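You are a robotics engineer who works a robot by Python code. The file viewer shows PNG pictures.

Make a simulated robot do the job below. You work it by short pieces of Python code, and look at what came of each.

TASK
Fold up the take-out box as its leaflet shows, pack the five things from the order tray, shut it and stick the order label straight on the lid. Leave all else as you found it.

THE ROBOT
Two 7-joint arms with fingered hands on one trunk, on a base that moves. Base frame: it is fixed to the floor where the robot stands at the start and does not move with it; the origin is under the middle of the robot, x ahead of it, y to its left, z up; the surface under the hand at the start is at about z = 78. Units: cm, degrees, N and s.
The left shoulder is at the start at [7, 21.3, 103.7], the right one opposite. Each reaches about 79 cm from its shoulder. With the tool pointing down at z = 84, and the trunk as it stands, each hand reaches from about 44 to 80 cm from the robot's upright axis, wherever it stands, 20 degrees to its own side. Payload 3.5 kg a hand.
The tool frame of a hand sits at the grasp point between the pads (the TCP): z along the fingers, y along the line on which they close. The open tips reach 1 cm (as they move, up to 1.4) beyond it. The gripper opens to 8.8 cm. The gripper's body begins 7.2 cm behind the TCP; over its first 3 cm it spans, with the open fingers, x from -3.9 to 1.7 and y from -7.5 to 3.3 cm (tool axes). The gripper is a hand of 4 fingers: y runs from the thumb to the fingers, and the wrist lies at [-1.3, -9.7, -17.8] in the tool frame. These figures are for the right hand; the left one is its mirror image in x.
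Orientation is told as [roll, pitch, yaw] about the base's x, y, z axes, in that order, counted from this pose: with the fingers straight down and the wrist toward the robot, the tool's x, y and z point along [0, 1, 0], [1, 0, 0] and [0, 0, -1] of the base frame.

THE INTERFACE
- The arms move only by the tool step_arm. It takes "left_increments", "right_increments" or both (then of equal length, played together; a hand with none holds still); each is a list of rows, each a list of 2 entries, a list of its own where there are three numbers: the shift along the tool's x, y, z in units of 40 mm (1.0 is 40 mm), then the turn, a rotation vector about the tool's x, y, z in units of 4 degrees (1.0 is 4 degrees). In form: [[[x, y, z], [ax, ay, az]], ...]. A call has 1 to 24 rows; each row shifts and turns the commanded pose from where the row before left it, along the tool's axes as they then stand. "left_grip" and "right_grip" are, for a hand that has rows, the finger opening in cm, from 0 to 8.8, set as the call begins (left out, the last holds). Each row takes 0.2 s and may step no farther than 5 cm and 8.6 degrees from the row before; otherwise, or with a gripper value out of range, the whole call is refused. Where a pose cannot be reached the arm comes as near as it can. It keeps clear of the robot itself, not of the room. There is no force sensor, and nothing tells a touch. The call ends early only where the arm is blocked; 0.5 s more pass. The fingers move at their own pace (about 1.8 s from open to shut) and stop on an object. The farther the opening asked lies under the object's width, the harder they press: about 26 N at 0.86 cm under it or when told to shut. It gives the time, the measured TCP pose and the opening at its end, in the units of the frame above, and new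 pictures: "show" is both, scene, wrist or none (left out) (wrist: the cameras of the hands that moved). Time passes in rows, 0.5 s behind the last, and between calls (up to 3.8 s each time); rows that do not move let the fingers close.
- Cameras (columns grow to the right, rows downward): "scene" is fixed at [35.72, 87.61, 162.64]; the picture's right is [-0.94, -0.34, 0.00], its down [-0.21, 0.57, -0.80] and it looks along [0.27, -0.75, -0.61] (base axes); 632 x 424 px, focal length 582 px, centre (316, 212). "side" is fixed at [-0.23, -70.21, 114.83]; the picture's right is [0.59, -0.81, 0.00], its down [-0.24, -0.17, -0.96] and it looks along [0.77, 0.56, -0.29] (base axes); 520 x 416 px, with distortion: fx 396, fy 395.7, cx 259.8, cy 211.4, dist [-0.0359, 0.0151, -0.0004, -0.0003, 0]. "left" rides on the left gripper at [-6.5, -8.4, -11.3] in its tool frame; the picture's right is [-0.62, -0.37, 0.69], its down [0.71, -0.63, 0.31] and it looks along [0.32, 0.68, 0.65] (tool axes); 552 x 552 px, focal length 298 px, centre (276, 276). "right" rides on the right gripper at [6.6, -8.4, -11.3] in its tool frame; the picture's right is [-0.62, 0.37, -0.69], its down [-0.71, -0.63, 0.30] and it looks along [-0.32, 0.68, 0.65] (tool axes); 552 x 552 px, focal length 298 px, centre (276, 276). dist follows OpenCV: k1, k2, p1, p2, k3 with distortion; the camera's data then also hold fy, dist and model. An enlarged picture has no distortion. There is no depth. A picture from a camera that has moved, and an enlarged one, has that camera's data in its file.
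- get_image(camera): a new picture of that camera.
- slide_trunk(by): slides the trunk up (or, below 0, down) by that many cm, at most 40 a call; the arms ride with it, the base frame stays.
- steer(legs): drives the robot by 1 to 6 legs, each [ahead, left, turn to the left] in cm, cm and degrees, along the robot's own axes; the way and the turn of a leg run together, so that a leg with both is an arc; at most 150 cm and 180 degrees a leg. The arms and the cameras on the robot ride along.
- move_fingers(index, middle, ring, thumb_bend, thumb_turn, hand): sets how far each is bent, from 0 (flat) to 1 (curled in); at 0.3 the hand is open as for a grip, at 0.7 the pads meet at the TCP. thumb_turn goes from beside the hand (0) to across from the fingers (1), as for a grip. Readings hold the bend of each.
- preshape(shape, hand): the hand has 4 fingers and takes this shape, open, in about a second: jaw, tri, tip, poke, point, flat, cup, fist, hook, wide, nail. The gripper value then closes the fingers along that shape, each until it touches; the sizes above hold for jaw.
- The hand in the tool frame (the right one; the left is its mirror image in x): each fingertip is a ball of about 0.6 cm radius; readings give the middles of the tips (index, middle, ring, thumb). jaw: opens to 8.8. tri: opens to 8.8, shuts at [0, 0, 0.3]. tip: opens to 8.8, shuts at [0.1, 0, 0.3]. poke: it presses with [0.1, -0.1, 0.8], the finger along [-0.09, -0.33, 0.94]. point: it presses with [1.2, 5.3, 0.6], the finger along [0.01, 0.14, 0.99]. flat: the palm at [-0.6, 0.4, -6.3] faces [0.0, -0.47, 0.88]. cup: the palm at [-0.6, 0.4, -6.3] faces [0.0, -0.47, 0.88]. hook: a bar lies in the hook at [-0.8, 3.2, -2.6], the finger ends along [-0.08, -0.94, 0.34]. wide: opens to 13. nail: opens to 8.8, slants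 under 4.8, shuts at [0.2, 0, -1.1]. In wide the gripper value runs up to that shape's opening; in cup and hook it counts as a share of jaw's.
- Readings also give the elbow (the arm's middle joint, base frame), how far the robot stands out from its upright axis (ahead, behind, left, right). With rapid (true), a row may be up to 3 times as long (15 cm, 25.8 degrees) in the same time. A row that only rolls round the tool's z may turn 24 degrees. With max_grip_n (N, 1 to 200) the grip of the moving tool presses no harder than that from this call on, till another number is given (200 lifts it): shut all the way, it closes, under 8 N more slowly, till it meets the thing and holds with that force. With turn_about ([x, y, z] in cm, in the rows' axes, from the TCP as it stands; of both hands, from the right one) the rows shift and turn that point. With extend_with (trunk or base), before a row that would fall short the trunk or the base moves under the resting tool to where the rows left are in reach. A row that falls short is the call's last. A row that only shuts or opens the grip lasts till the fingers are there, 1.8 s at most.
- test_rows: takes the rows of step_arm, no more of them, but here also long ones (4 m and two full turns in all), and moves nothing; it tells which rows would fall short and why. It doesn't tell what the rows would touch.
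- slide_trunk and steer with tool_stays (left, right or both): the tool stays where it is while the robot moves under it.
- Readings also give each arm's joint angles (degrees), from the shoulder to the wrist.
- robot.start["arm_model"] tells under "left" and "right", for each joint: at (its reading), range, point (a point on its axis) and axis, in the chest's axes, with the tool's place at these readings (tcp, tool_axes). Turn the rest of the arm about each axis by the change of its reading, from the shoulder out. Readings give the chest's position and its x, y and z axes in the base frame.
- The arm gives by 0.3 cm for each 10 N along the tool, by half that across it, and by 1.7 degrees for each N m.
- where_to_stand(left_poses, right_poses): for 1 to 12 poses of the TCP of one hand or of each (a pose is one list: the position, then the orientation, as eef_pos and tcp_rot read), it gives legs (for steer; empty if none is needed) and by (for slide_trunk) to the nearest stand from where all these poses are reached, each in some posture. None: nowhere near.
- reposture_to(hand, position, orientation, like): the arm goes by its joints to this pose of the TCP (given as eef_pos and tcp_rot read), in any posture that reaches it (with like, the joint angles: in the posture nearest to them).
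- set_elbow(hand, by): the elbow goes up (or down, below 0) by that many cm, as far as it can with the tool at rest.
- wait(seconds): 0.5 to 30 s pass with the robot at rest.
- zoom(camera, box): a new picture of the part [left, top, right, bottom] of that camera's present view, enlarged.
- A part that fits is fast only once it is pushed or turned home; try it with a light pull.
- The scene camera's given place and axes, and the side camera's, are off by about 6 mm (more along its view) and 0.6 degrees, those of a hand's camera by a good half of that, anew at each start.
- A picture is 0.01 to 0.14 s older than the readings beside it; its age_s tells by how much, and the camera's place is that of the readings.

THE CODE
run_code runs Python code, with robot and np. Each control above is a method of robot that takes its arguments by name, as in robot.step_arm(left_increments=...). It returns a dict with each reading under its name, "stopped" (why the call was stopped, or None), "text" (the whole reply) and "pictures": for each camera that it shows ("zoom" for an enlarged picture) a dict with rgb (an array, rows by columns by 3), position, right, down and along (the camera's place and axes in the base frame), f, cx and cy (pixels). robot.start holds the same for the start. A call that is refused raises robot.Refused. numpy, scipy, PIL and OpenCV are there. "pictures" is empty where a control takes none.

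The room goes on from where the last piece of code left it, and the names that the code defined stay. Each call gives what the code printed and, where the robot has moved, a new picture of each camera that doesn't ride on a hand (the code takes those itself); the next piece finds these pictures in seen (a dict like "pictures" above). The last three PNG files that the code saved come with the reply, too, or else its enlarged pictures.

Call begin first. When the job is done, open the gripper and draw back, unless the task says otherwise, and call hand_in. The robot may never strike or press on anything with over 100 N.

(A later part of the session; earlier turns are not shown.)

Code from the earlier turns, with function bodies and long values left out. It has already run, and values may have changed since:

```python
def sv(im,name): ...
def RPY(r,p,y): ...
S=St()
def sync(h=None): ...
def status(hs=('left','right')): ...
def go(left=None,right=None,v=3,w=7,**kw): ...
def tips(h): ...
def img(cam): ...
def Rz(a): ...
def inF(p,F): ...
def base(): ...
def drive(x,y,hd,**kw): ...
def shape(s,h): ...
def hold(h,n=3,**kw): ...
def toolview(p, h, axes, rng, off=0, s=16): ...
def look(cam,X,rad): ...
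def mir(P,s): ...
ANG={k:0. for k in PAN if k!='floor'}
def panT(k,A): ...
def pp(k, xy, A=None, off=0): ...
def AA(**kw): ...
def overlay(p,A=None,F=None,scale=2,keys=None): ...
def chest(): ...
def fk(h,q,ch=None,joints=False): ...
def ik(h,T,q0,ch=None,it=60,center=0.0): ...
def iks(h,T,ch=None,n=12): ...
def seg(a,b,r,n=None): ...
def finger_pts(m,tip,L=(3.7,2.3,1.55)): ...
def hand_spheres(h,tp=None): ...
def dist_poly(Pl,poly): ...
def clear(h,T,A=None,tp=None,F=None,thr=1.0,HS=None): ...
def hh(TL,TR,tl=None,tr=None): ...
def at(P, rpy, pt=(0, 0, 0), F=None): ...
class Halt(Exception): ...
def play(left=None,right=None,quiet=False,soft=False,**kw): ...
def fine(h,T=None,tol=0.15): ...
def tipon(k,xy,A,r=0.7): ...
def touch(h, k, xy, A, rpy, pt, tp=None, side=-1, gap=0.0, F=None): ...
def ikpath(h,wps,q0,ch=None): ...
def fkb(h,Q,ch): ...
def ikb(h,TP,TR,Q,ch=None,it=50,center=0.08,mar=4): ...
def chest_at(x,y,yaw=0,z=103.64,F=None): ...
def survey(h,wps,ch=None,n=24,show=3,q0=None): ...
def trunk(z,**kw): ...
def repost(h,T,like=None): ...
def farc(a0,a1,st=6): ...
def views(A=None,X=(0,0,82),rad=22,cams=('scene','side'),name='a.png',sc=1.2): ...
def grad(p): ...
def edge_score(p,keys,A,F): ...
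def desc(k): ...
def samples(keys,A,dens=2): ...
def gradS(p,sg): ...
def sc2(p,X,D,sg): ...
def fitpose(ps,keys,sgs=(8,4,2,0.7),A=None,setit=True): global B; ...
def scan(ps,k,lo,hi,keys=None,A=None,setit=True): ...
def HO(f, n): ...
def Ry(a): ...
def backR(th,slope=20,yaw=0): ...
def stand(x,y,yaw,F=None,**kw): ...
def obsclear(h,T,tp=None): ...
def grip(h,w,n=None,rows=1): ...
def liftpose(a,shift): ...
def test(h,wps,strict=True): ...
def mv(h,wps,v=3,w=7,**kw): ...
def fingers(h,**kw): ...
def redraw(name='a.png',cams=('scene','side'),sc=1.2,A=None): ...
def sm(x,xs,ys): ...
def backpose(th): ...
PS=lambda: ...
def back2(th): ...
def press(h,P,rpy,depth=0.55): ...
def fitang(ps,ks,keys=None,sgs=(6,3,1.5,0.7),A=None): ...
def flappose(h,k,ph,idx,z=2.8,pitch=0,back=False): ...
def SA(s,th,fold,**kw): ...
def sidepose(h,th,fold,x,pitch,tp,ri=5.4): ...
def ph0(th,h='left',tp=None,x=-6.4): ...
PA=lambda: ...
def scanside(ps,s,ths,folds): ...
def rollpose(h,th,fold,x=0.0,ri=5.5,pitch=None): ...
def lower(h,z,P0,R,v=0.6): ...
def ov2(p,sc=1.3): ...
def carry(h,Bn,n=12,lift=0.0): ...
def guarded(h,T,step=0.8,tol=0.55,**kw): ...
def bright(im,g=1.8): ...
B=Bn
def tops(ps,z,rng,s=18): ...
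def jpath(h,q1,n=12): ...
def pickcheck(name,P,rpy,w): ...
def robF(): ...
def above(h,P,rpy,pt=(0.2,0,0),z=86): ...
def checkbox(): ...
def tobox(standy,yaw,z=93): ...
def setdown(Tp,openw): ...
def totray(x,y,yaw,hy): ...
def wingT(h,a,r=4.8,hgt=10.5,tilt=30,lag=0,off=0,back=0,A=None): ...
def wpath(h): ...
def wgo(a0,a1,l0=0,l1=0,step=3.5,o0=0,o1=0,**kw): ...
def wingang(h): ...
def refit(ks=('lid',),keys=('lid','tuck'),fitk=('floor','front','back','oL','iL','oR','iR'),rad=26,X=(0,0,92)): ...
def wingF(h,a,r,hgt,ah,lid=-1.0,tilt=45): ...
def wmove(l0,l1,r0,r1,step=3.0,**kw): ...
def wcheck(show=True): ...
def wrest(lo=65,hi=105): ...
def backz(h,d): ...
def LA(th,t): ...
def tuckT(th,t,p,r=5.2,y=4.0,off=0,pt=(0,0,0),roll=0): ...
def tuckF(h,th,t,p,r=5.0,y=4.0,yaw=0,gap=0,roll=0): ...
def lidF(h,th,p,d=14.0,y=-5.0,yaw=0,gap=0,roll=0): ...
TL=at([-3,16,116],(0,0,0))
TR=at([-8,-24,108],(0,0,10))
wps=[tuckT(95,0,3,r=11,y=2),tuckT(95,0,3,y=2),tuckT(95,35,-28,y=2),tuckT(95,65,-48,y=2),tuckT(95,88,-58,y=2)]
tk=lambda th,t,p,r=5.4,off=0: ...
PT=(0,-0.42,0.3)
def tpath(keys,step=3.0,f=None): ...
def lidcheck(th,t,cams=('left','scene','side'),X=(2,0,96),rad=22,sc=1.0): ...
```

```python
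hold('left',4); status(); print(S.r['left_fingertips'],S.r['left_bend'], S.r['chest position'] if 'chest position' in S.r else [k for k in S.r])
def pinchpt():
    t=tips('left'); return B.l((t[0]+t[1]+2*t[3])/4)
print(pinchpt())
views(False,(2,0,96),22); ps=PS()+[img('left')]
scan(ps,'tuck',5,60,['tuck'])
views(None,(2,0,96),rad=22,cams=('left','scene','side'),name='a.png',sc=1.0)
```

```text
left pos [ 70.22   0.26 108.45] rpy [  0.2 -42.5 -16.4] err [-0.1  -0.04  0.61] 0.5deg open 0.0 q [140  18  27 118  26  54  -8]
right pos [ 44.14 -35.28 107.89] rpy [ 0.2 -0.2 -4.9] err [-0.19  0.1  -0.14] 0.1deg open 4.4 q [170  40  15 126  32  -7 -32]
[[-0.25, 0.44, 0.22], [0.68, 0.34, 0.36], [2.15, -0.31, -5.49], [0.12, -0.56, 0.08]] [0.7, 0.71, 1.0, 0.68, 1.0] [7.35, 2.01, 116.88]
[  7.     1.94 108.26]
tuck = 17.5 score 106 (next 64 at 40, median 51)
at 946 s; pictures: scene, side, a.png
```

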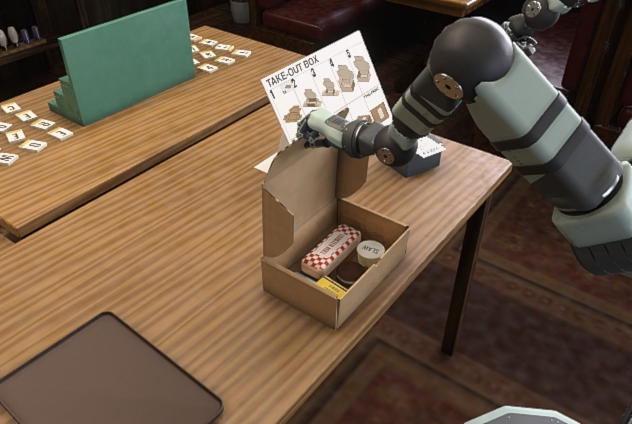

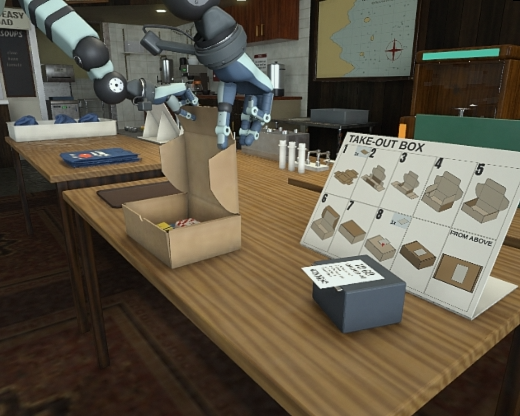

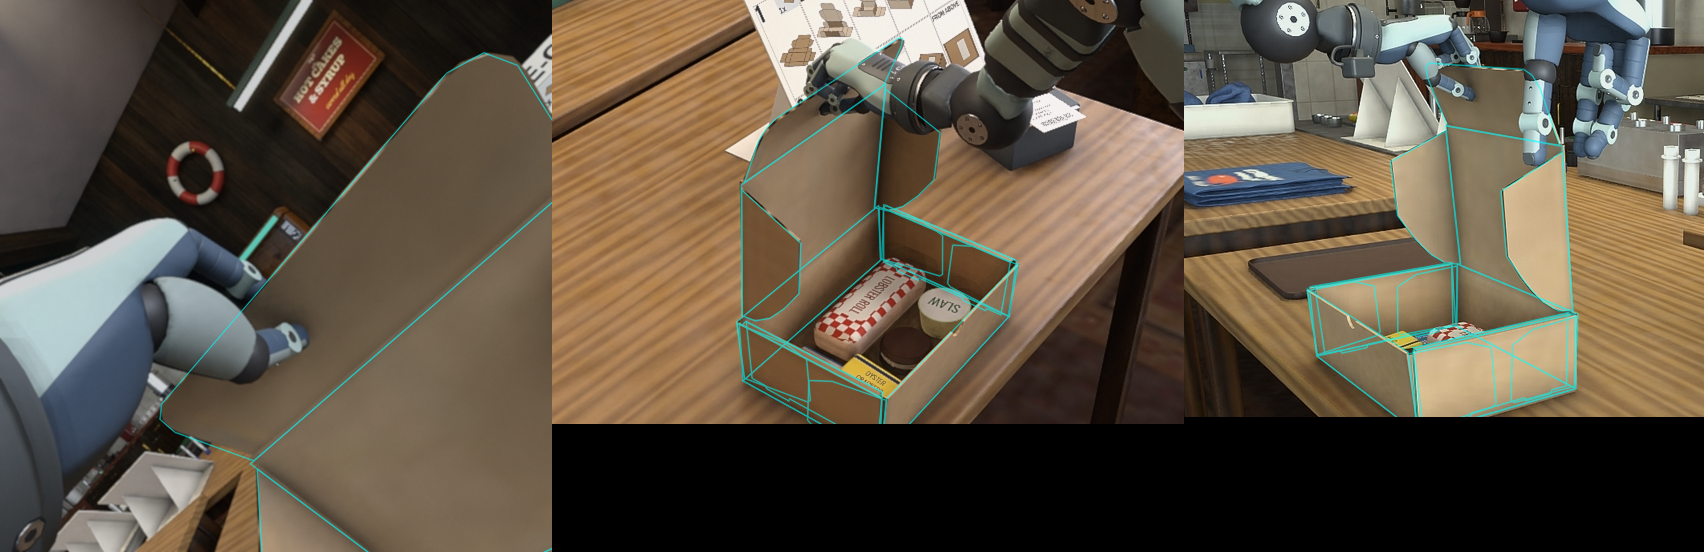

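```python
PT=(0,-0.15,0.25)
tk=lambda th,t,p,r=4.9,off=0: tuckT(th,t,p,r=r,y=1.9,pt=PT,off=off)
from scipy.optimize import least_squares
sol=least_squares(lambda v: tk(v[0],v[1],-42)[0]-S.cmd['left'][0],[88,35]); print(sol.x,sol.fun)
th0,t0=sol.x
play(left=tpath([(th0,t0,-42),(88,58,-52)],step=2))
hold('left',2); print(pinchpt(), S.r['left_fingertips'])
def lidcheck(th,t,cams=('left','scene','side'),X=(2,0,96),rad=22,sc=1.0,extra=('left',),dth=12,dt=30):
    ANG['lid']=180-ANG['back']-th; ANG['tuck']=t
    views(False,X,rad); ps=PS()
    fitpose(ps,['floor','front','oL','oR'],(3,1.5))
    l=ANG['lid']; scan(ps,'lid',l-dth,l+dth,['lid','wL','wR'])
    scan(ps+[img(c) for c in extra],'tuck',t-dt,t+dt/2,['tuck'])
    print('theta',round(180-ANG['back']-ANG['lid'],1),'t',ANG['tuck'])
    views(None,X,rad=rad,cams=cams,name='a.png',sc=sc)
lidcheck(88,55)
```

```text
[91.27 37.92] [ 0.02  0.06 -0.  ]
left pos [ 67.97   0.79 106.67] rpy [ -0.3 -52.5 -15.7] err [-0.1  -0.22  0.33] 0.5deg open 0.0 q [133  19  27 124  28  76  -5]
[  4.59   1.69 106.23] [[-0.73, 0.16, 0.32], [0.81, 0.16, 0.3], [2.15, -0.31, -5.49], [0.01, -0.86, 0.17]]
pose shift [ 0.01 -0.06] yaw 0.01 -> [63.05  0.4 ] -15.99 score 392
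lid = 7.0 score 266 (next 135 at 12.5, median 104)
tuck = 55.5 score 133 (next 76 at 63.5, median 73)
theta 87.0 t 55.5
at 949 s; pictures: scene, side, a.png
```

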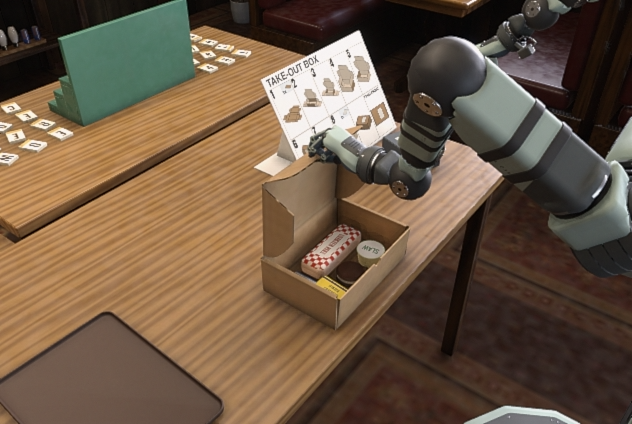

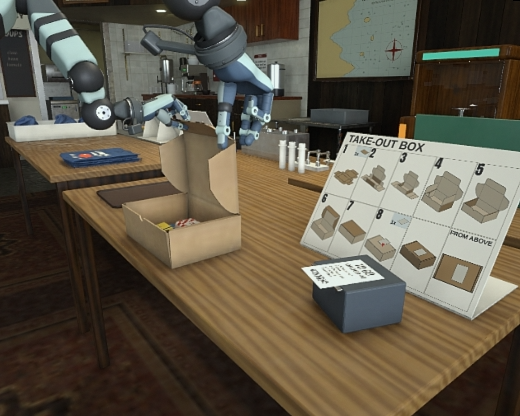

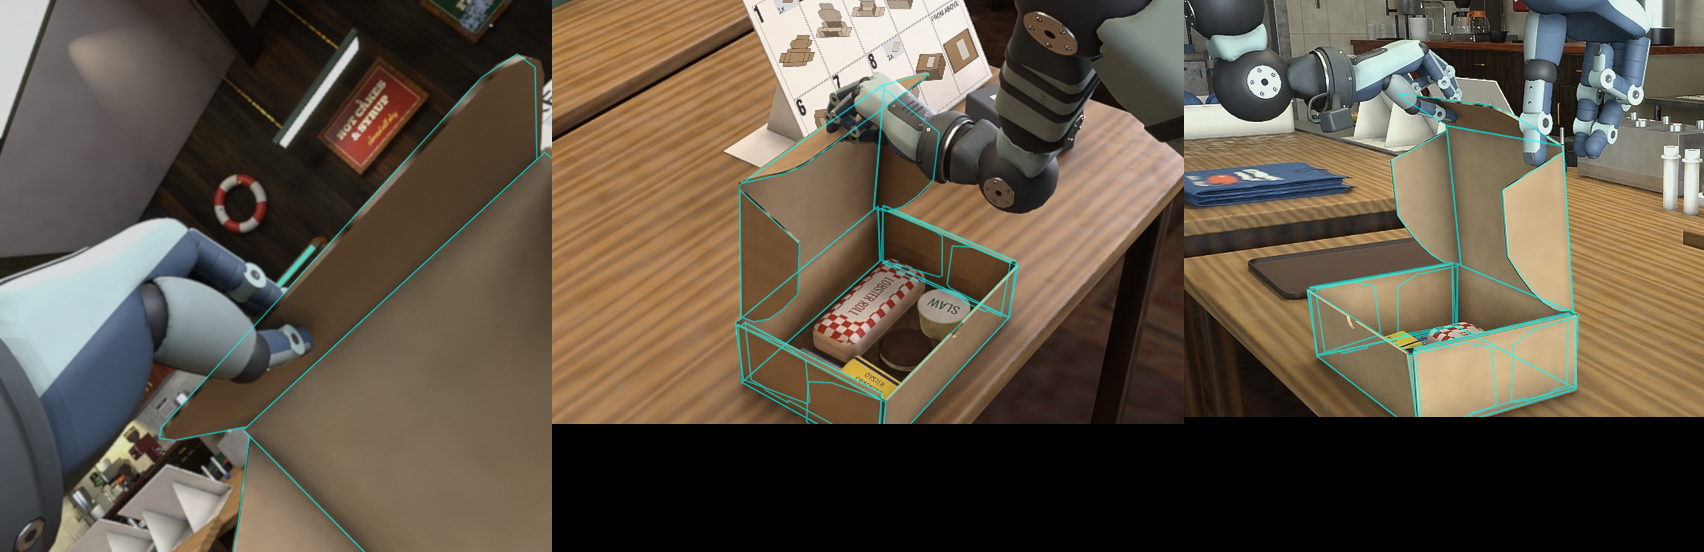

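```python
P=tpath([(88,58,-52),(92,88,-62)],step=2.5); print(test('left',P[-1:],False))
play(left=P)
hold('left',2); print(pinchpt(), S.r['left_fingertips'])
lidcheck(92,86)
```

```text
True
left pos [ 68.44   0.66 104.93] rpy [  0.3 -63.3 -16.4] err [-0.12 -0.14  0.72] 1.3deg open 0.0 q [124  12  21 120  24  94   0]
[  5.22   1.77 104.52] [[-0.66, 0.23, 0.43], [0.77, 0.32, 0.27], [2.15, -0.31, -5.49], [0.01, -0.86, 0.17]]
pose shift [0.01 0.01] yaw 0.02 -> [63.06  0.41] -15.97 score 389
lid = 2.5 score 266 (next 138 at 8, median 115)
tuck = 83.0 score 136 (next 86 at 77.5, median 79)
theta 91.5 t 83.0
at 952 s; pictures: scene, side, a.png
```

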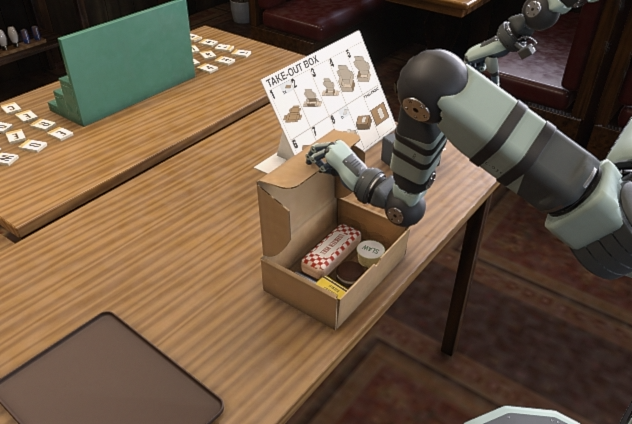

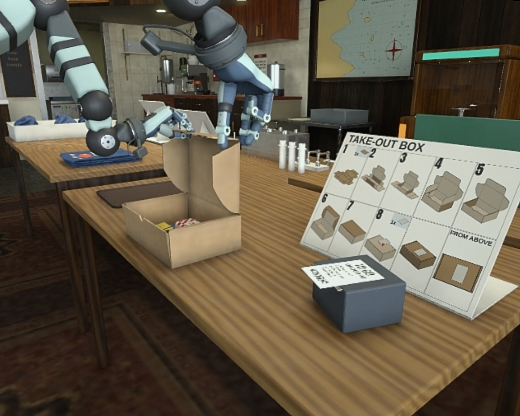

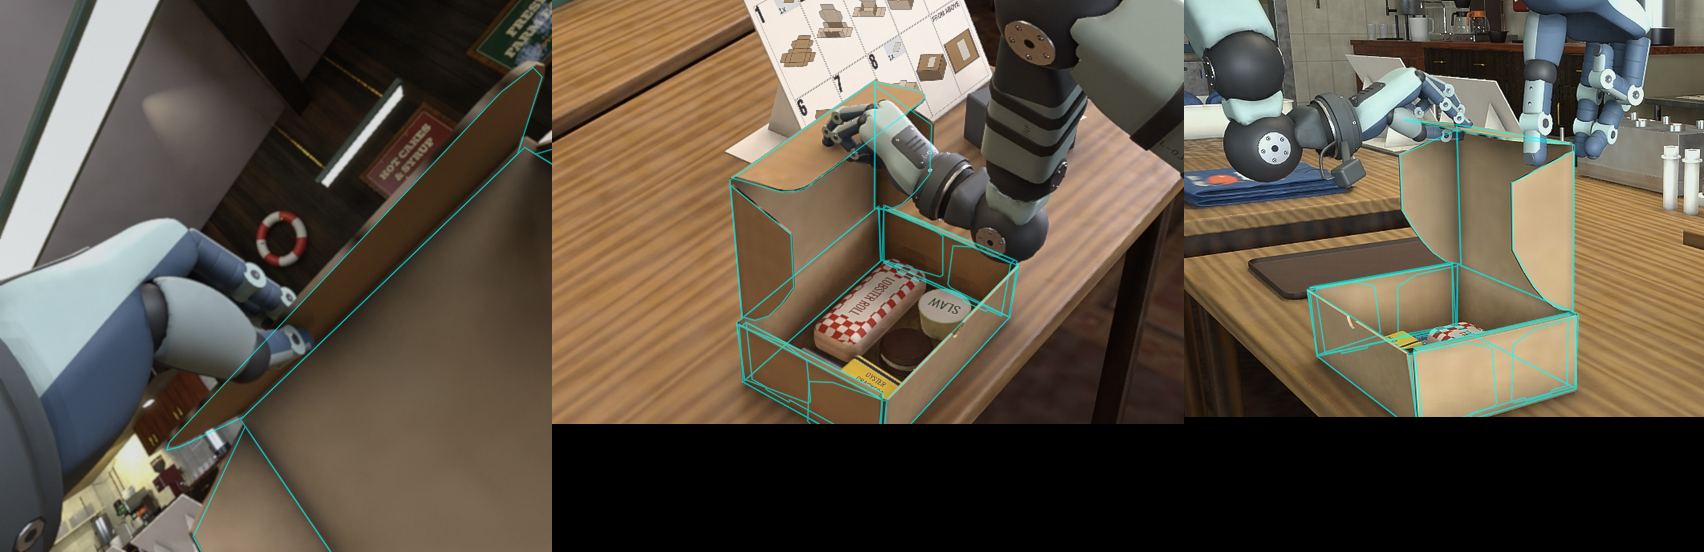

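```python
play(left=tpath([(92,88,-62),(92,60,-55)],step=3))
grip('left',4.5,15); hold('left',2)
mv('left',[backz('left',6)],v=1.5)
lidcheck(92,60,dt=20)
status()
```

```text
left pos [ 69.48   0.58 106.47] rpy [  0.4 -55.2 -16.5] err [ 0.18 -0.02 -0.01] 0.4deg open 0.0 q [132  13  22 121  25  78  -1]
left opening 4.57 [[-0.65, 2.87, 0.38], [0.68, 2.83, 0.32], [2.1, -0.61, -4.51], [0.06, -3.04, 0.29]]
left pos [ 64.46   2.01 109.69] rpy [  0.2 -55.  -16.6] err [-0.12  0.06 -0.23] 0.5deg open 4.51 q [132  34  39 134  32  82 -19]
pose shift [-0.01  0.04] yaw -0.05 -> [63.06  0.45] -16.02 score 395
lid = 0.5 score 286 (next 137 at 6, median 110)
tuck = 53.5 score 144 (next 96 at 48, median 93)
theta 93.5 t 53.5
left pos [ 64.46   2.01 109.69] rpy [  0.2 -55.  -16.6] err [-0.12  0.06 -0.23] 0.5deg open 4.51 q [132  34  39 134  32  82 -19]
right pos [ 44.32 -35.21 107.91] rpy [ 0.2 -0.2 -4.9] err [-0.01  0.17 -0.12] 0.1deg open 4.4 q [170  40  15 126  32  -7 -32]
at 958 s; pictures: scene, side, a.png
```

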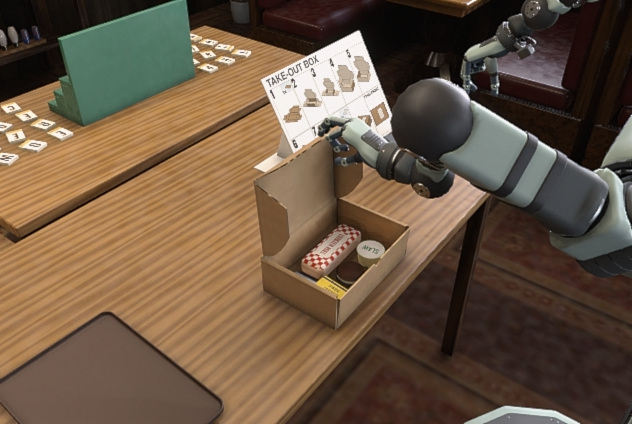

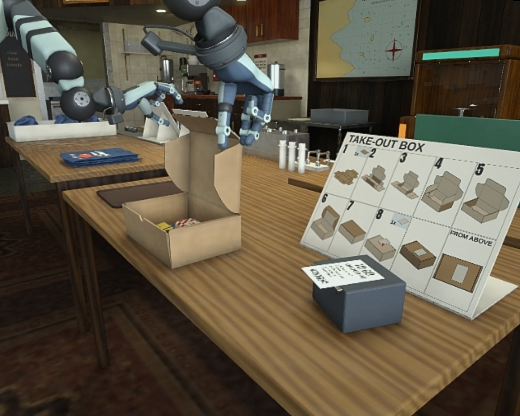

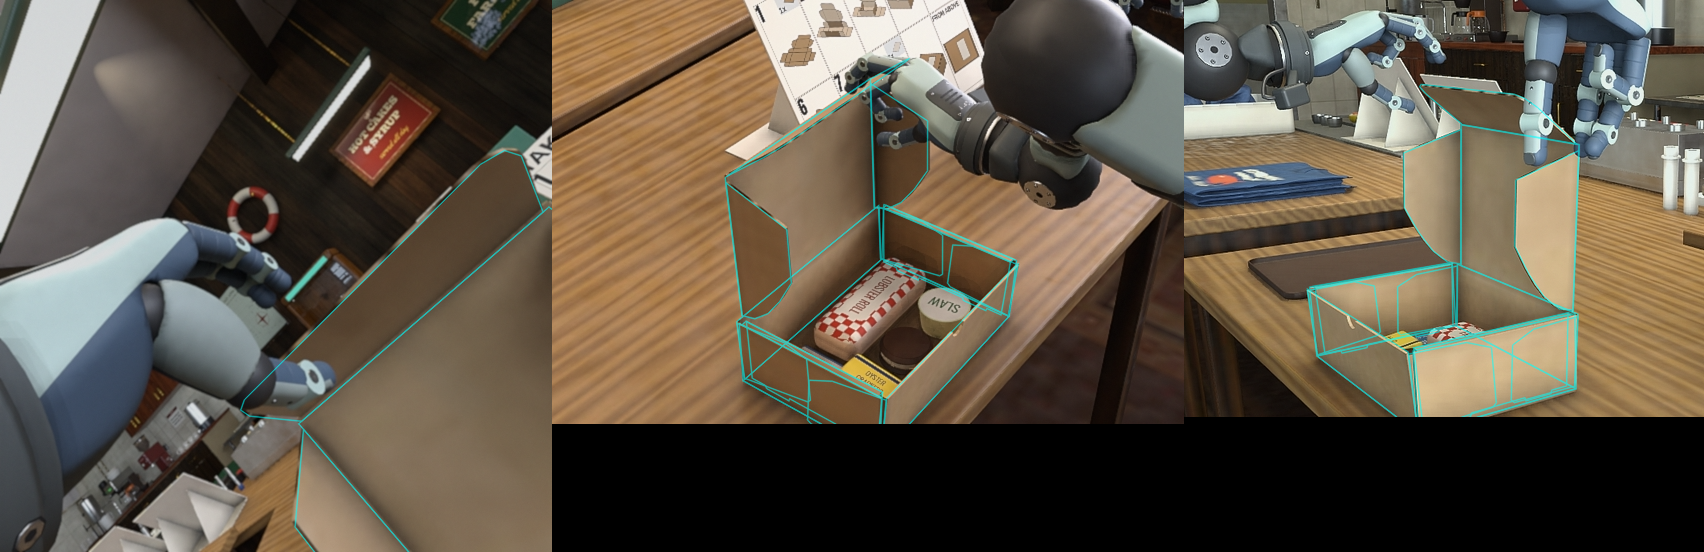

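```python
JM={'left':np.array([0.9,5.0,0.3]),'right':np.array([-0.9,5.0,0.3])}
def tuckJ(th,t,p,r=5.3,y=4.0,yaw=0,gap=0,h='left'):
    return at(pp('tuck',(34.55+r,y),LA(th,t),-0.68-gap),(0,p,yaw),JM[h])
PK=np.array([0.1,-0.05,0.25])
def lidP(th,p=-10,d=13.5,y=-4.0,yaw=30,gap=0):
    R=Rz(yaw)@RPY((0,p,0)) if False else (0,p,yaw)
    return at(pp('lid',(17.2+d,y),LA(th,90),-0.68-gap),R,PK)
wl=[tuckJ(93.5,53.5,-15,gap=3),tuckJ(93.5,53.5,-15),tuckJ(70,65,-18),tuckJ(45,85,-20),tuckJ(24,96,-20),tuckJ(18,93,-20),tuckJ(18,93,-20,gap=4)]
wr=[lidP(24,gap=8),lidP(24),lidP(0)]
for st,zc in (((-62,0,0),110),((-64,-3,0),110),((-66,0,0),108),((-64,-6,0),112),((-62,-3,0),114)):
    print(st,zc); survey('left',wl,chest_at(*st,zc),show=1); survey('right',wr,chest_at(*st,zc),show=1)
print([round(hh(tuckJ(th,95,-20),lidP(th)),1) for th in (30,24,18)])
```

```text
(-62, 0, 0) 110
err 0.0 marg 6 [128   3  62  67  58   2 -24] [124 -17  48 128  77  39  59] elbow [-31.  21. 127.] [-31.  11. 124.] 
err 0.0 marg 45 [121  22  61  84  37  -2 -50] [109  26  57  99  28  18 -51] elbow [-30. -30. 123.] [-28. -32. 118.] 
(-64, -3, 0) 110
err 0.0 marg 13 [139  -4  31  70  32 -14  -7] [124 -10  43 129  70  44  50] elbow [-36.  15. 130.] [-32.  11. 124.] 
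err 0.0 marg 39 [116  16  67  74  41  -3 -53] [105  21  63  90  31  16 -52] elbow [-30. -30. 122.] [-29. -32. 116.] 
(-66, 0, 0) 108
err 0.0 marg 15 [131  -8  39  52  43 -19 -17] [125  -7  49 122  69  38  41] elbow [-36.  16. 125.] [-34.  15. 123.] 
err 0.0 marg 40 [117  17  66  68  41  -9 -58] [106  24  63  87  32  11 -56] elbow [-32. -27. 120.] [-32. -31. 115.] 
(-64, -6, 0) 112
err 0.0 marg 14 [139   0  28  75  28 -10  -7] [120  -7  38 130  70  51  50] elbow [-36.  14. 133.] [-31.  10. 125.] 
err 0.0 marg 36 [107  13  79  70  48   5 -60] [ 95  18  73  86  36  21 -58] elbow [-29. -31. 120.] [-28. -34. 114.] 
(-62, -3, 0) 114
err 0.0 marg 5 [134   4  44  79  43   0 -12] [116 -18  39 128  78  47  64] elbow [-32.  18. 133.] [-29.   8. 124.] 
err 0.0 marg 42 [113  19  67  82  39   5 -52] [100  22  61  94  28  22 -54] elbow [-28. -31. 124.] [-27. -33. 118.] 
[6.6, 6.8, 6.9]
at 958 s; pictures: none, as the robot has not moved
```

```python
stand(-66,-4,0)
shape('jaw','left'); shape('poke','right')
grip('left',8.8,30)
TL=at([-8,6,116],(0,-15,0)); TR=at([-12,-24,108],(0,-10,25))
print(test('left',[TL],False),test('right',[TR],False))
go(left=TL,right=TR,v=3,w=6)
trunk(108)
print(S.r['left_fingertips'],S.r['right_fingertips'])
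status()
```

```text
base [ -1.5   14.46 -16.  ] None []
left opening 8.61 [[-0.5, 4.85, 0.2], [0.88, 4.98, 0.3], [2.26, 4.93, -0.01], [0.06, -5.0, 0.13]]
True True
left pos [ 57.15   8.47 116.04] rpy [ -0.2 -15.1 -15.9] err [0.12 0.05 0.04] 0.2deg open 8.61 q [132  26  73  99  71  12 -18]
right pos [ 44.78 -19.44 108.02] rpy [  0.1 -10.2   9. ] err [-0.13 -0.13  0.02] 0.2deg open 0.0 q [155  38  22 115  17  -3 -44]
chest [-1.21, 14.19, 108.23] None []
[[-0.5, 4.85, 0.2], [0.88, 4.98, 0.3], [2.26, 4.93, -0.01], [0.06, -5.0, 0.13]] [[0.18, -0.07, 0.31], [-0.85, -0.31, -3.94], [-2.16, -0.58, -4.65], [0.49, -0.28, -3.42]]
left pos [ 57.09   8.37 107.51] rpy [ -0.2 -15.2 -15.8] err [0. 0. 0.] 0.0deg open 8.61 q [133  26  72  99  70  12 -17]
right pos [ 44.89 -19.26  99.32] rpy [  0.  -10.3   9. ] err [0. 0. 0.] 0.0deg open 0.0 q [154  38  22 115  18  -3 -44]
at 970 s; pictures: scene, side
```

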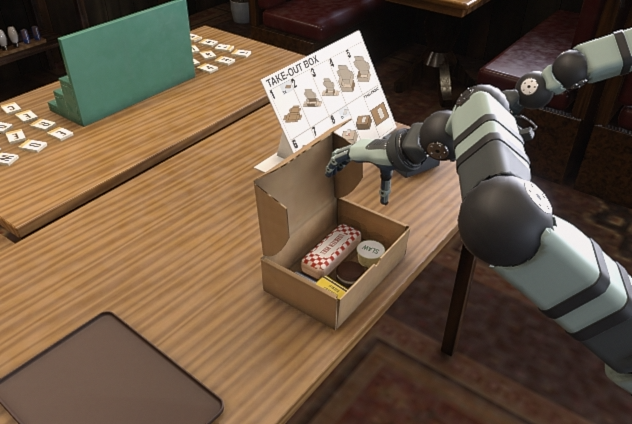

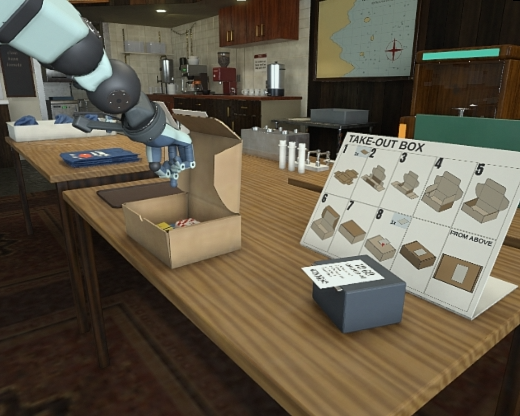

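```python
r=robot.set_elbow(hand='left',by=4); print(r['stopped']); sync()
lidcheck(93.5,53.5,dt=16,dth=5)
th,t=180-ANG['back']-ANG['lid'],ANG['tuck']
pre=[at([-1,3,112.5],(0,-15,0),JM['left']),at([7.6,3,112],(0,-15,0),JM['left'])]
tj=lambda th,t,p,r=5.3,gap=0: tuckJ(th,t,p,r=r,y=3.0,gap=gap)
print(test('left',pre+[tj(th,t,-15),tj(70,65,-18),tj(45,85,-20),tj(24,96,-20),tj(18,93,-20)],False))
mv('left',pre,v=2.5)
mv('left',[tj(th,t,-15,gap=0.3)],v=1.2); fine('left')
play(left=tpath([(th,t,-15),(70,62,-18)],step=2.0,f=tj))
hold('left',2)
lidcheck(70,60,dt=16,dth=10)
```

```text
None
pose shift [ 0.   -0.05] yaw 0.00 -> [63.05  0.4 ] -16.02 score 390
lid = 0.5 score 285 (next 91 at -4.5, median 196)
tuck = 53.0 score 188 (next 128 at 47.5, median 119)
theta 93.5 t 53.0
True
left pos [ 66.2    1.81 110.88] rpy [  0.5 -14.7 -16.5] err [-0.02  0.13 -0.12] 0.7deg open 8.61 q [133   2  51  58  51 -12 -27]
left pos [ 65.91   1.91 106.58] rpy [  0.4 -14.7 -16.5] err [-0.01  0.15 -0.2 ] 0.6deg open 8.61 q [131   5  51  67  49  -4 -24]
left pos [ 57.43   3.97 102.77] rpy [ -0.1 -18.5 -15.8] err [-0.13 -0.19  0.03] 0.5deg open 8.53 q [137  14  56 100  56  14  -5]
pose shift [ 0.01 -0.02] yaw 0.01 -> [63.05  0.38] -16.01 score 364
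lid = 26.5 score 182 (next 112 at 32, median 91)
tuck = 56.5 score 92 (next 64 at 51, median 54)
theta 67.5 t 56.5
at 979 s; pictures: scene, side, a.png
```

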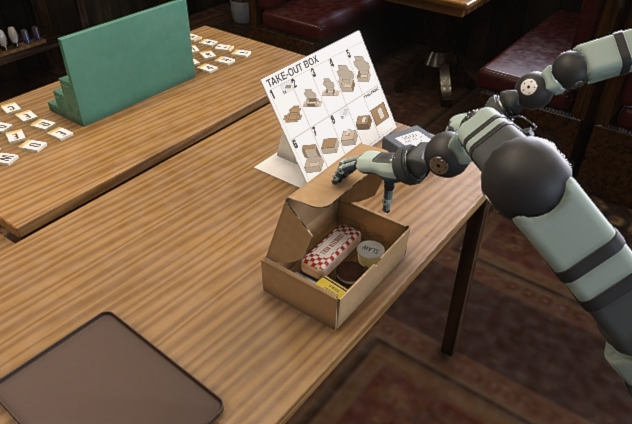

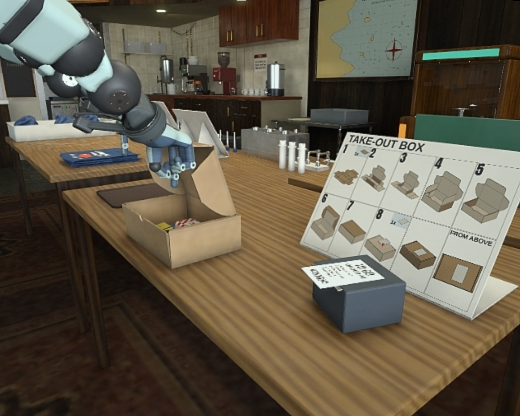

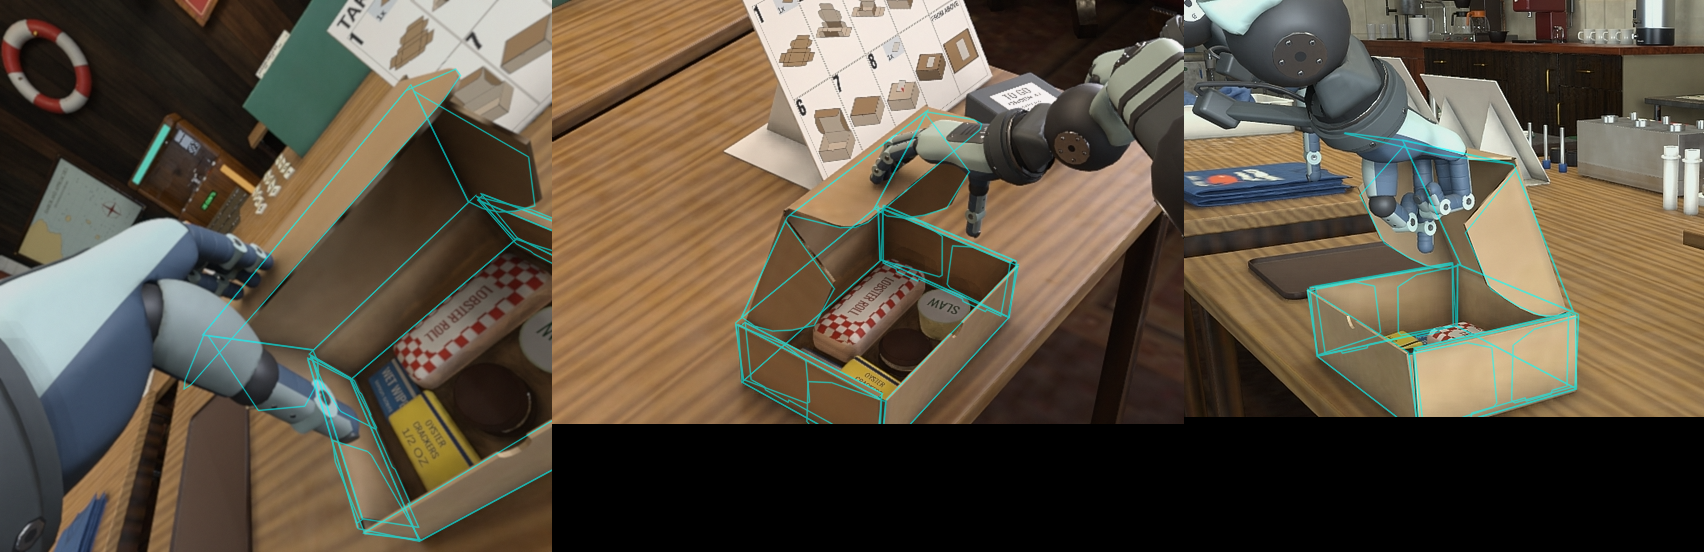

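```python
def contact_r():
    P=B.l(tips('left')[1]); C=pp('tuck',(34.55,P[1])); d=pp('tuck',(35.55,P[1]))-C; n=pp('tuck',(34.55,P[1]),None,-1)-C
    return round((P-C)@d,2),round((P-C)@n,2),P.round(2)
print(contact_r())
play(left=tpath([(70,62,-18),(48,80,-20)],step=2.0,f=tj))
hold('left',2)
lidcheck(47,74,dt=20,dth=10,X=(0,0,90),rad=19)
print(contact_r())
sv(img('right')['rgb'],'r.png')
```

```text
(np.float64(4.8), np.float64(0.85), array([ -1.57,   2.8 , 104.06]))
left pos [52.34  5.46 95.65] rpy [  0.2 -20.5 -15.7] err [-0.1  -0.15  0.14] 0.7deg open 8.73 q [134  11  53 117  59  29  12]
pose shift [ 0.03 -0.1 ] yaw 0.07 -> [63.05  0.28] -15.94 score 383
lid = 49.0 score 175 (next 125 at 41, median 117)
tuck = 78.0 score 105 (next 55 at 83.5, median 49)
theta 45.0 t 78.0
(np.float64(4.34), np.float64(1.09), array([-6.88,  3.07, 97.1 ]))
at 982 s; pictures: scene, side, a.png, r.png
```

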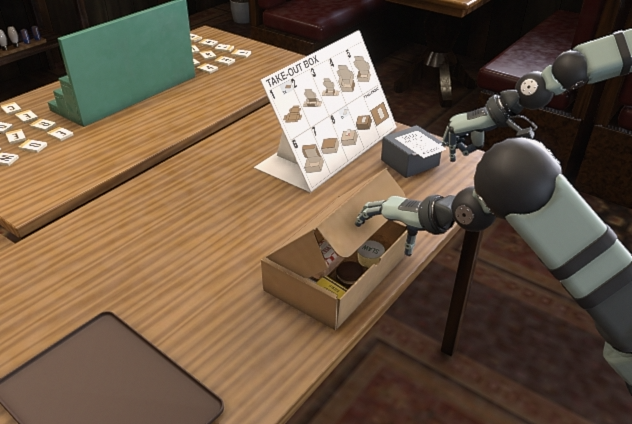

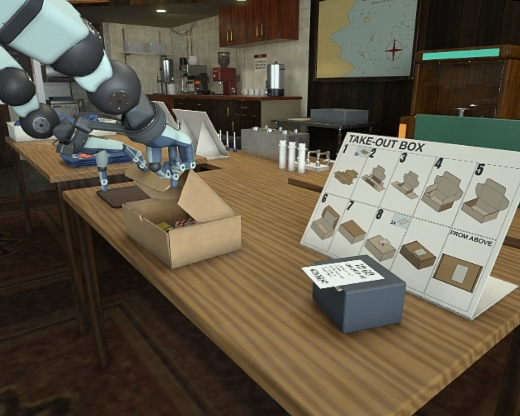

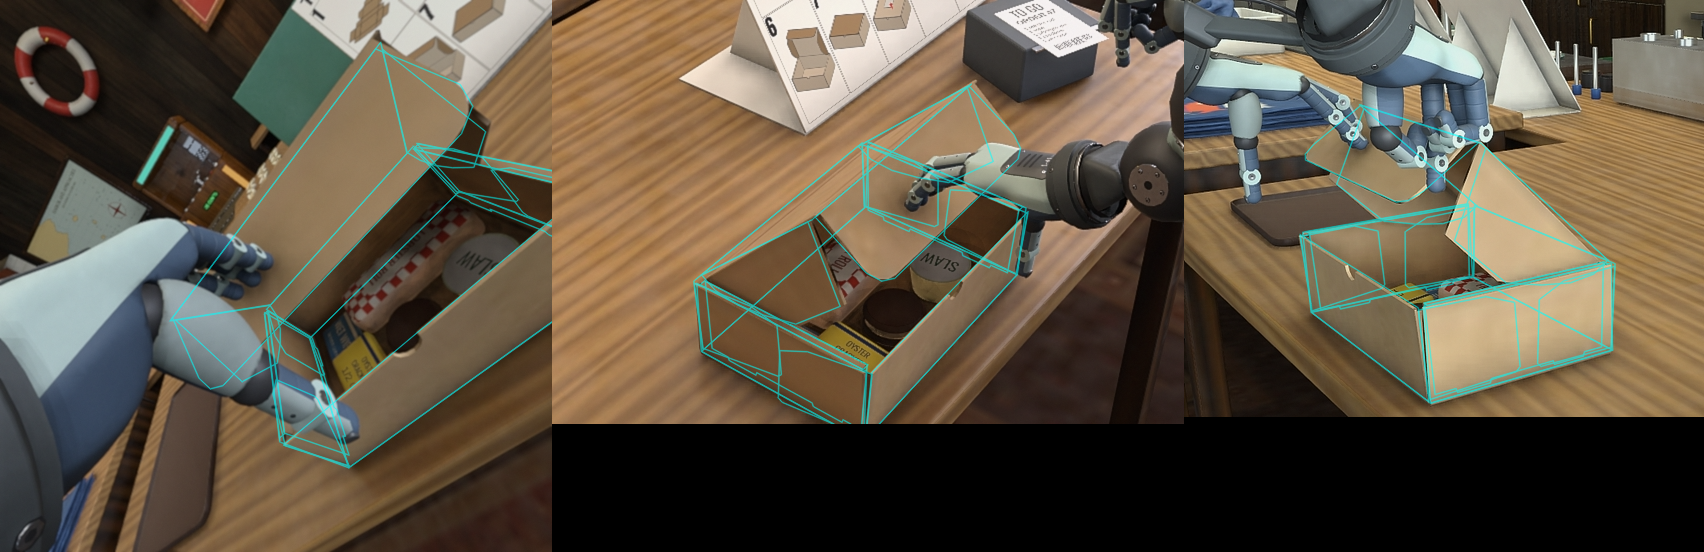

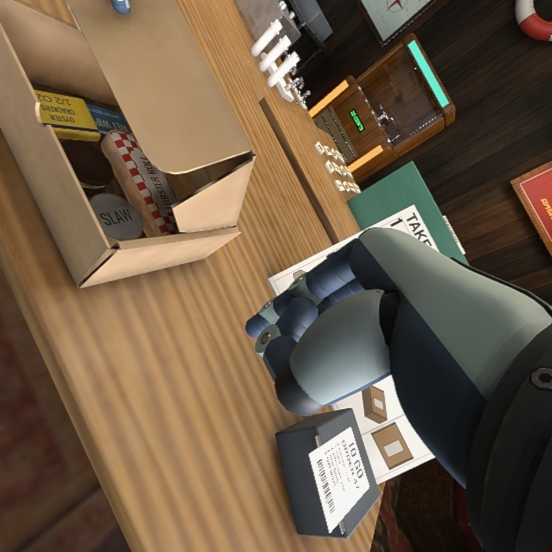

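```python
views(False,(0,0,90),19); ps=PS()+[img('left'),img('right')]
fitang(ps,['back','lid','tuck'],keys=['lid','tuck','wL','wR'],sgs=(4,2,1,0.7))
fitang(ps,['front'],keys=['front'],sgs=(3,1.5,0.7))
print(ANG['back'],ANG['lid'],ANG['tuck'],ANG['front'],contact_r())
def tipinfo():
    Hn=pp('lid',(17.2,0)); Tp_=pp('tuck',(42.35,0)); W=pp('front',(-17.3,0))
    print('hinge',Hn.round(2),'tip',Tp_.round(2),'wall top',W.round(2),'tip radius %.2f wall radius %.2f'%(np.linalg.norm(Tp_-Hn),np.linalg.norm(W-Hn)))
tipinfo()
views(None,(-2,-6,90),rad=13,cams=('right','side','scene'),name='a.png',sc=1.1)
```

```text
{'back': 92.6, 'lid': 39.8, 'tuck': 86.8} score 559
{'front': 87.3} score 258
92.6 39.8 86.8 87.3 (np.float64(4.26), np.float64(0.88), array([-6.88,  3.07, 97.1 ]))
hinge [ 8.68  0.   86.29] tip [-9.06  0.   94.17] wall top [-9.44  0.   86.39] tip radius 19.42 wall radius 18.12
at 982 s; pictures: a.png
```

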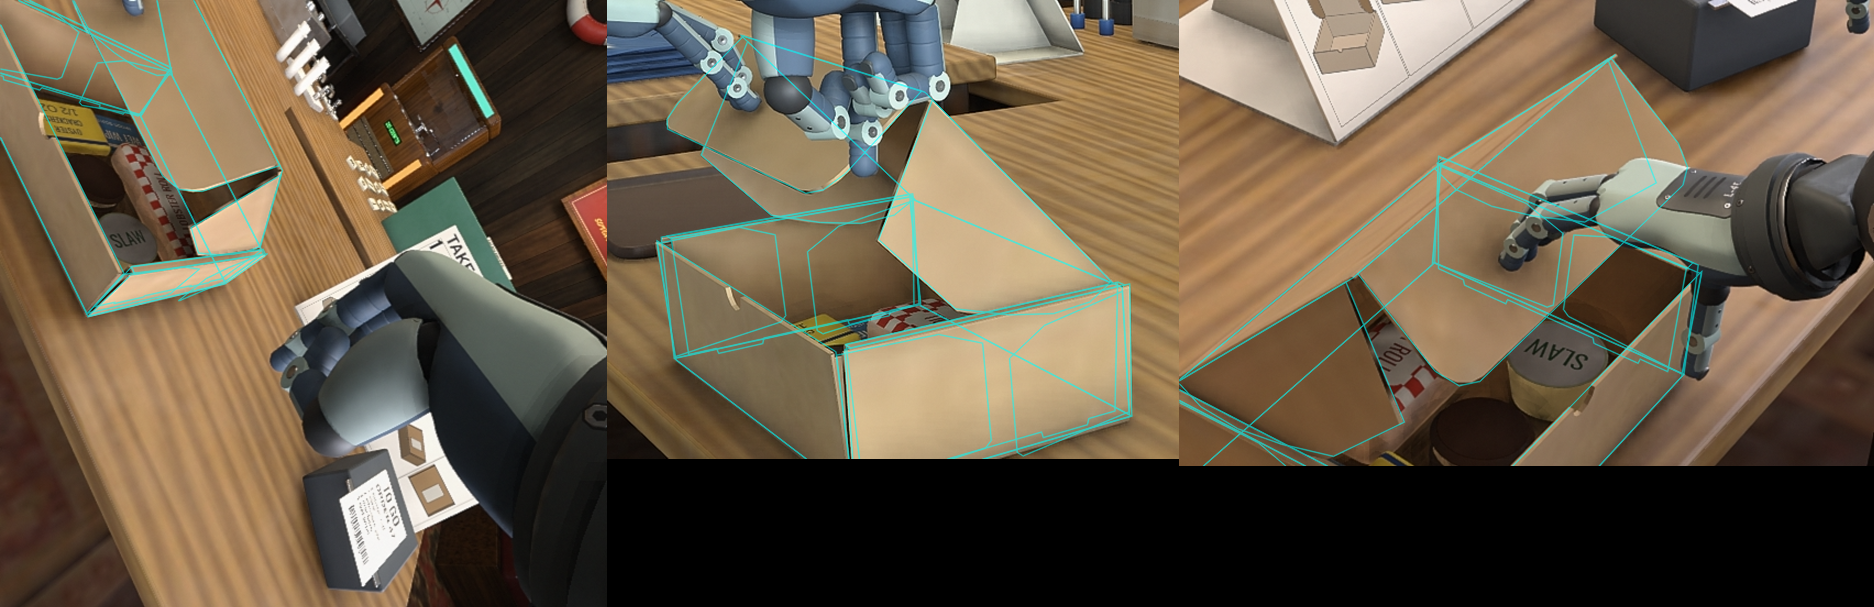

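```python
def fmove(P,p=-20,v=0.6):
    return mv('left',[at(P,(0,p,0),JM['left'])],v=v)
def finecheck(X=(-5,-4,89),rad=13,cams=('right','side','scene')):
    views(False,(0,0,88),19); ps=PS()+[img('left'),img('right')]
    fitpose(ps,['floor','oL','oR'],(3,1.5,0.8))
    fitang(ps,['back','lid','tuck'],keys=['lid','tuck','wL','wR'],sgs=(6,4,2,1,0.7))
    fitang(ps,['front'],keys=['front'],sgs=(3,1.5,0.7))
    print('theta %.1f'%(180-ANG['back']-ANG['lid']),contact_r()); tipinfo()
    views(None,X,rad=rad,cams=cams,name='a.png',sc=1.1)
fmove([-7.8,3,94.6]); fmove([-8.25,3,92.3]); hold('left',2)
ANG['back']=91.5; ANG['lid']=180-91.5-33; ANG['tuck']=95
finecheck()
```

```text
left pos [51.45  5.52 93.2 ] rpy [  0.2 -20.4 -15.7] err [-0.06 -0.24  0.03] 0.5deg open 8.79 q [131  10  52 119  61  33  16]
left pos [50.96  5.67 90.99] rpy [  0.1 -20.  -15.9] err [-0.12 -0.22  0.12] 0.1deg open 8.77 q [128   8  51 119  61  36  19]
pose shift [ 0.96 -0.23] yaw -2.03 -> [63.92 -0.21] -17.97 score 462
{'back': 92.3, 'lid': 52.6, 'tuck': 89.4} score 596
{'front': 87.7} score 278
theta 35.1 (np.float64(5.43), np.float64(0.85), array([-9.33,  2.68, 92.36]))
hinge [ 8.72  0.   86.29] tip [-10.02   0.    89.94] wall top [-9.38  0.   86.39] tip radius 19.10 wall radius 18.10
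at 985 s; pictures: scene, side, a.png
```

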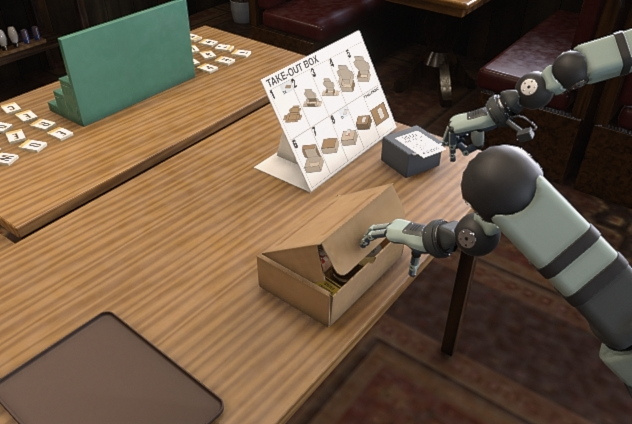

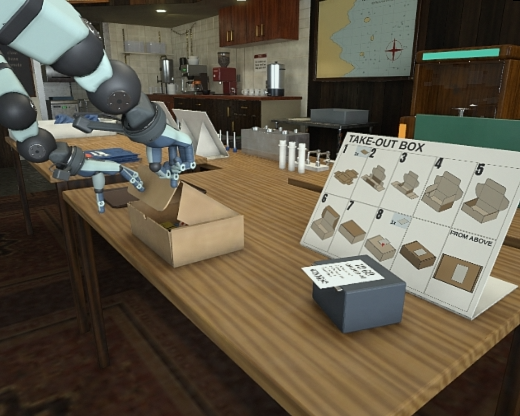

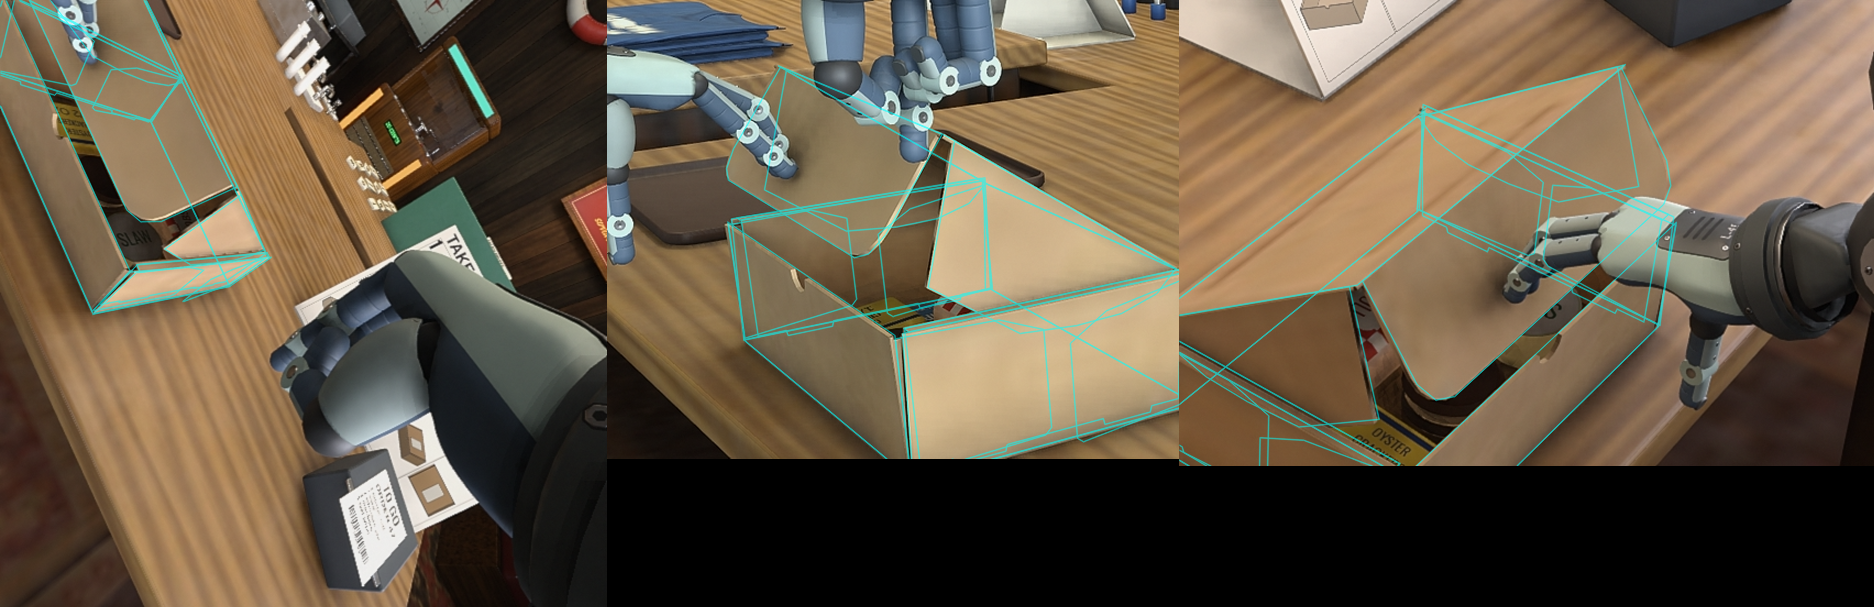

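```python
mv('left',[at([-9.3,2.7,94.5],(0,-20,0),JM['left']),at([-8.5,2.7,99],(0,-20,0),JM['left']),at([-7,2.7,104.5],(0,-20,0),JM['left'])],v=0.9)
hold('left',3)
ANG['back']=88
lidcheck(58,60,dt=20,dth=16,X=(0,0,92),rad=20,extra=('left','right'))
finecheck(X=(0,-4,92),rad=18)
def stopT(x,y,z,yaw,p=0,roll=0): return at([x,y,z],(roll,p,yaw),np.array([0.18,-0.07,0.31]))
tj=lambda th,t,p,r=5.8,gap=0,y=-5.0: tuckJ(th,t,p,r=r,y=y,gap=gap)
wl=[tj(58,60,-20,gap=3),tj(45,80,-20),tj(26,99,-20),tj(19,95,-20),tj(19,95,-20,gap=4)]
for yaw in (45,65):
  wr=[stopT(10.5,-16,96,yaw),stopT(9.7,-11,84.3,yaw),lidP(20,gap=5),lidP(0)]
  for st,zc in (((-62,-8,15),108),((-60,-8,20),108),((-60,-12,12),106),((-58,-12,20),106)):
    print(yaw,st,zc); survey('left',wl,chest_at(*st,zc),show=1); survey('right',wr,chest_at(*st,zc),show=1)
```

```text
left pos [ 53.2    4.87 103.12] rpy [ -0.2 -20.3 -17.8] err [-0.05 -0.28  0.05] 0.4deg open 8.76 q [142  16  57 112  58  18   2]
pose shift [-0.    0.05] yaw 0.05 -> [63.93 -0.16] -17.92 score 384
lid = 40.0 score 185 (next 116 at 30.5, median 93)
tuck = 62.5 score 152 (next 76 at 68, median 58)
theta 52.0 t 62.5
pose shift [ 0.04 -0.03] yaw -0.12 -> [63.96 -0.2 ] -18.04 score 571
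{'back': 92.2, 'lid': 34.0, 'tuck': 66.5} score 560
{'front': 87.1} score 266
theta 53.8 (np.float64(4.51), np.float64(5.43), array([ -7.1 ,   2.42, 104.61]))
hinge [ 8.74  0.   86.29] tip [-9.12  0.   98.58] wall top [-9.47  0.   86.39] tip radius 21.67 wall radius 18.20
45 (-62, -8, 15) 108
err 0.0 marg 9 [  58  -11  131  106  -10  106 -149] [  54   11   98  121  -10   98 -116] elbow [-34.  14.  95.] [-38.  23.  91.] 
err 0.0 marg 35 [116  28  48  50  38 -36 -77] [113  35  60 109  42  27 -37] elbow [-22. -32. 118.] [-22. -35. 117.] 
45 (-60, -8, 20) 108
err 0.0 marg 8 [  59  -14  127  106  -15  107 -151] [  56    7   94  121  -13   98 -118] elbow [-34.  14.  95.] [-38.  23.  91.] 
err 0.0 marg 26 [121  42  55  65  46 -25 -80] [114  44  61 118  48  32 -33] elbow [-20. -35. 119.] [-19. -36. 116.] 
45 (-60, -12, 12) 106
err 0.0 marg 8 [142   7  71 113  64  14   6] [130 -15  59 131  73  38  47] elbow [-39.  15. 129.] [-33.   5. 123.] 
err 0.0 marg 37 [120  20  42  54  30 -37 -64] [120  20  55 107  40  23 -25] elbow [-22. -34. 119.] [-22. -34. 119.] 
45 (-58, -12, 20) 106
err 0.0 marg 5 [140   1  77 110  63  14   4] [128 -18  64 128  74  39  42] elbow [-39.  15. 128.] [-34.   7. 122.] 
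err 0.0 marg 26 [124  40  54  71  47 -23 -73] [118  33  61 118  52  30 -20] elbow [-18. -38. 118.] [-17. -35. 117.] 
65 (-62, -8, 15) 108
err 0.0 marg 9 [  58  -11  131  106  -10  106 -149] [  54   11   98  121  -10   98 -116] elbow [-34.  14.  95.] [-38.  23.  91.] 
err 0.0 marg 34 [112  23  34  36  16 -61 -78] [120  31  50 110  35  25 -33] elbow [-21. -29. 116.] [-23. -33. 120.] 
65 (-60, -8, 20) 108
err 0.0 marg 8 [  59  -14  127  106  -15  107 -151] [  56    7   94  121  -13   98 -118] elbow [-34.  14.  95.] [-38.  23.  91.] 
err 0.0 marg 26 [118  37  49  52  42 -47 -98] [112  44  63 118  49  32 -34] elbow [-19. -33. 118.] [-19. -36. 115.] 
65 (-60, -12, 12) 106
err 0.0 marg 8 [142   7  71 113  64  14   6] [130 -15  59 131  73  38  47] elbow [-39.  15. 129.] [-33.   5. 123.] 
err 0.0 marg 36 [115  16  38  38  19 -58 -76] [120  20  56 107  41  23 -25] elbow [-21. -32. 116.] [-22. -34. 119.] 
65 (-58, -12, 20) 106
err 0.0 marg 5 [140   1  77 110  63  14   4] [128 -18  64 128  74  39  42] elbow [-39.  15. 128.] [-34.   7. 122.] 
err 0.0 marg 26 [122  36  49  60  41 -42 -90] [118  34  61 118  53  30 -21] elbow [-18. -37. 118.] [-17. -35. 117.]
at 990 s; pictures: scene, side, a.png
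```

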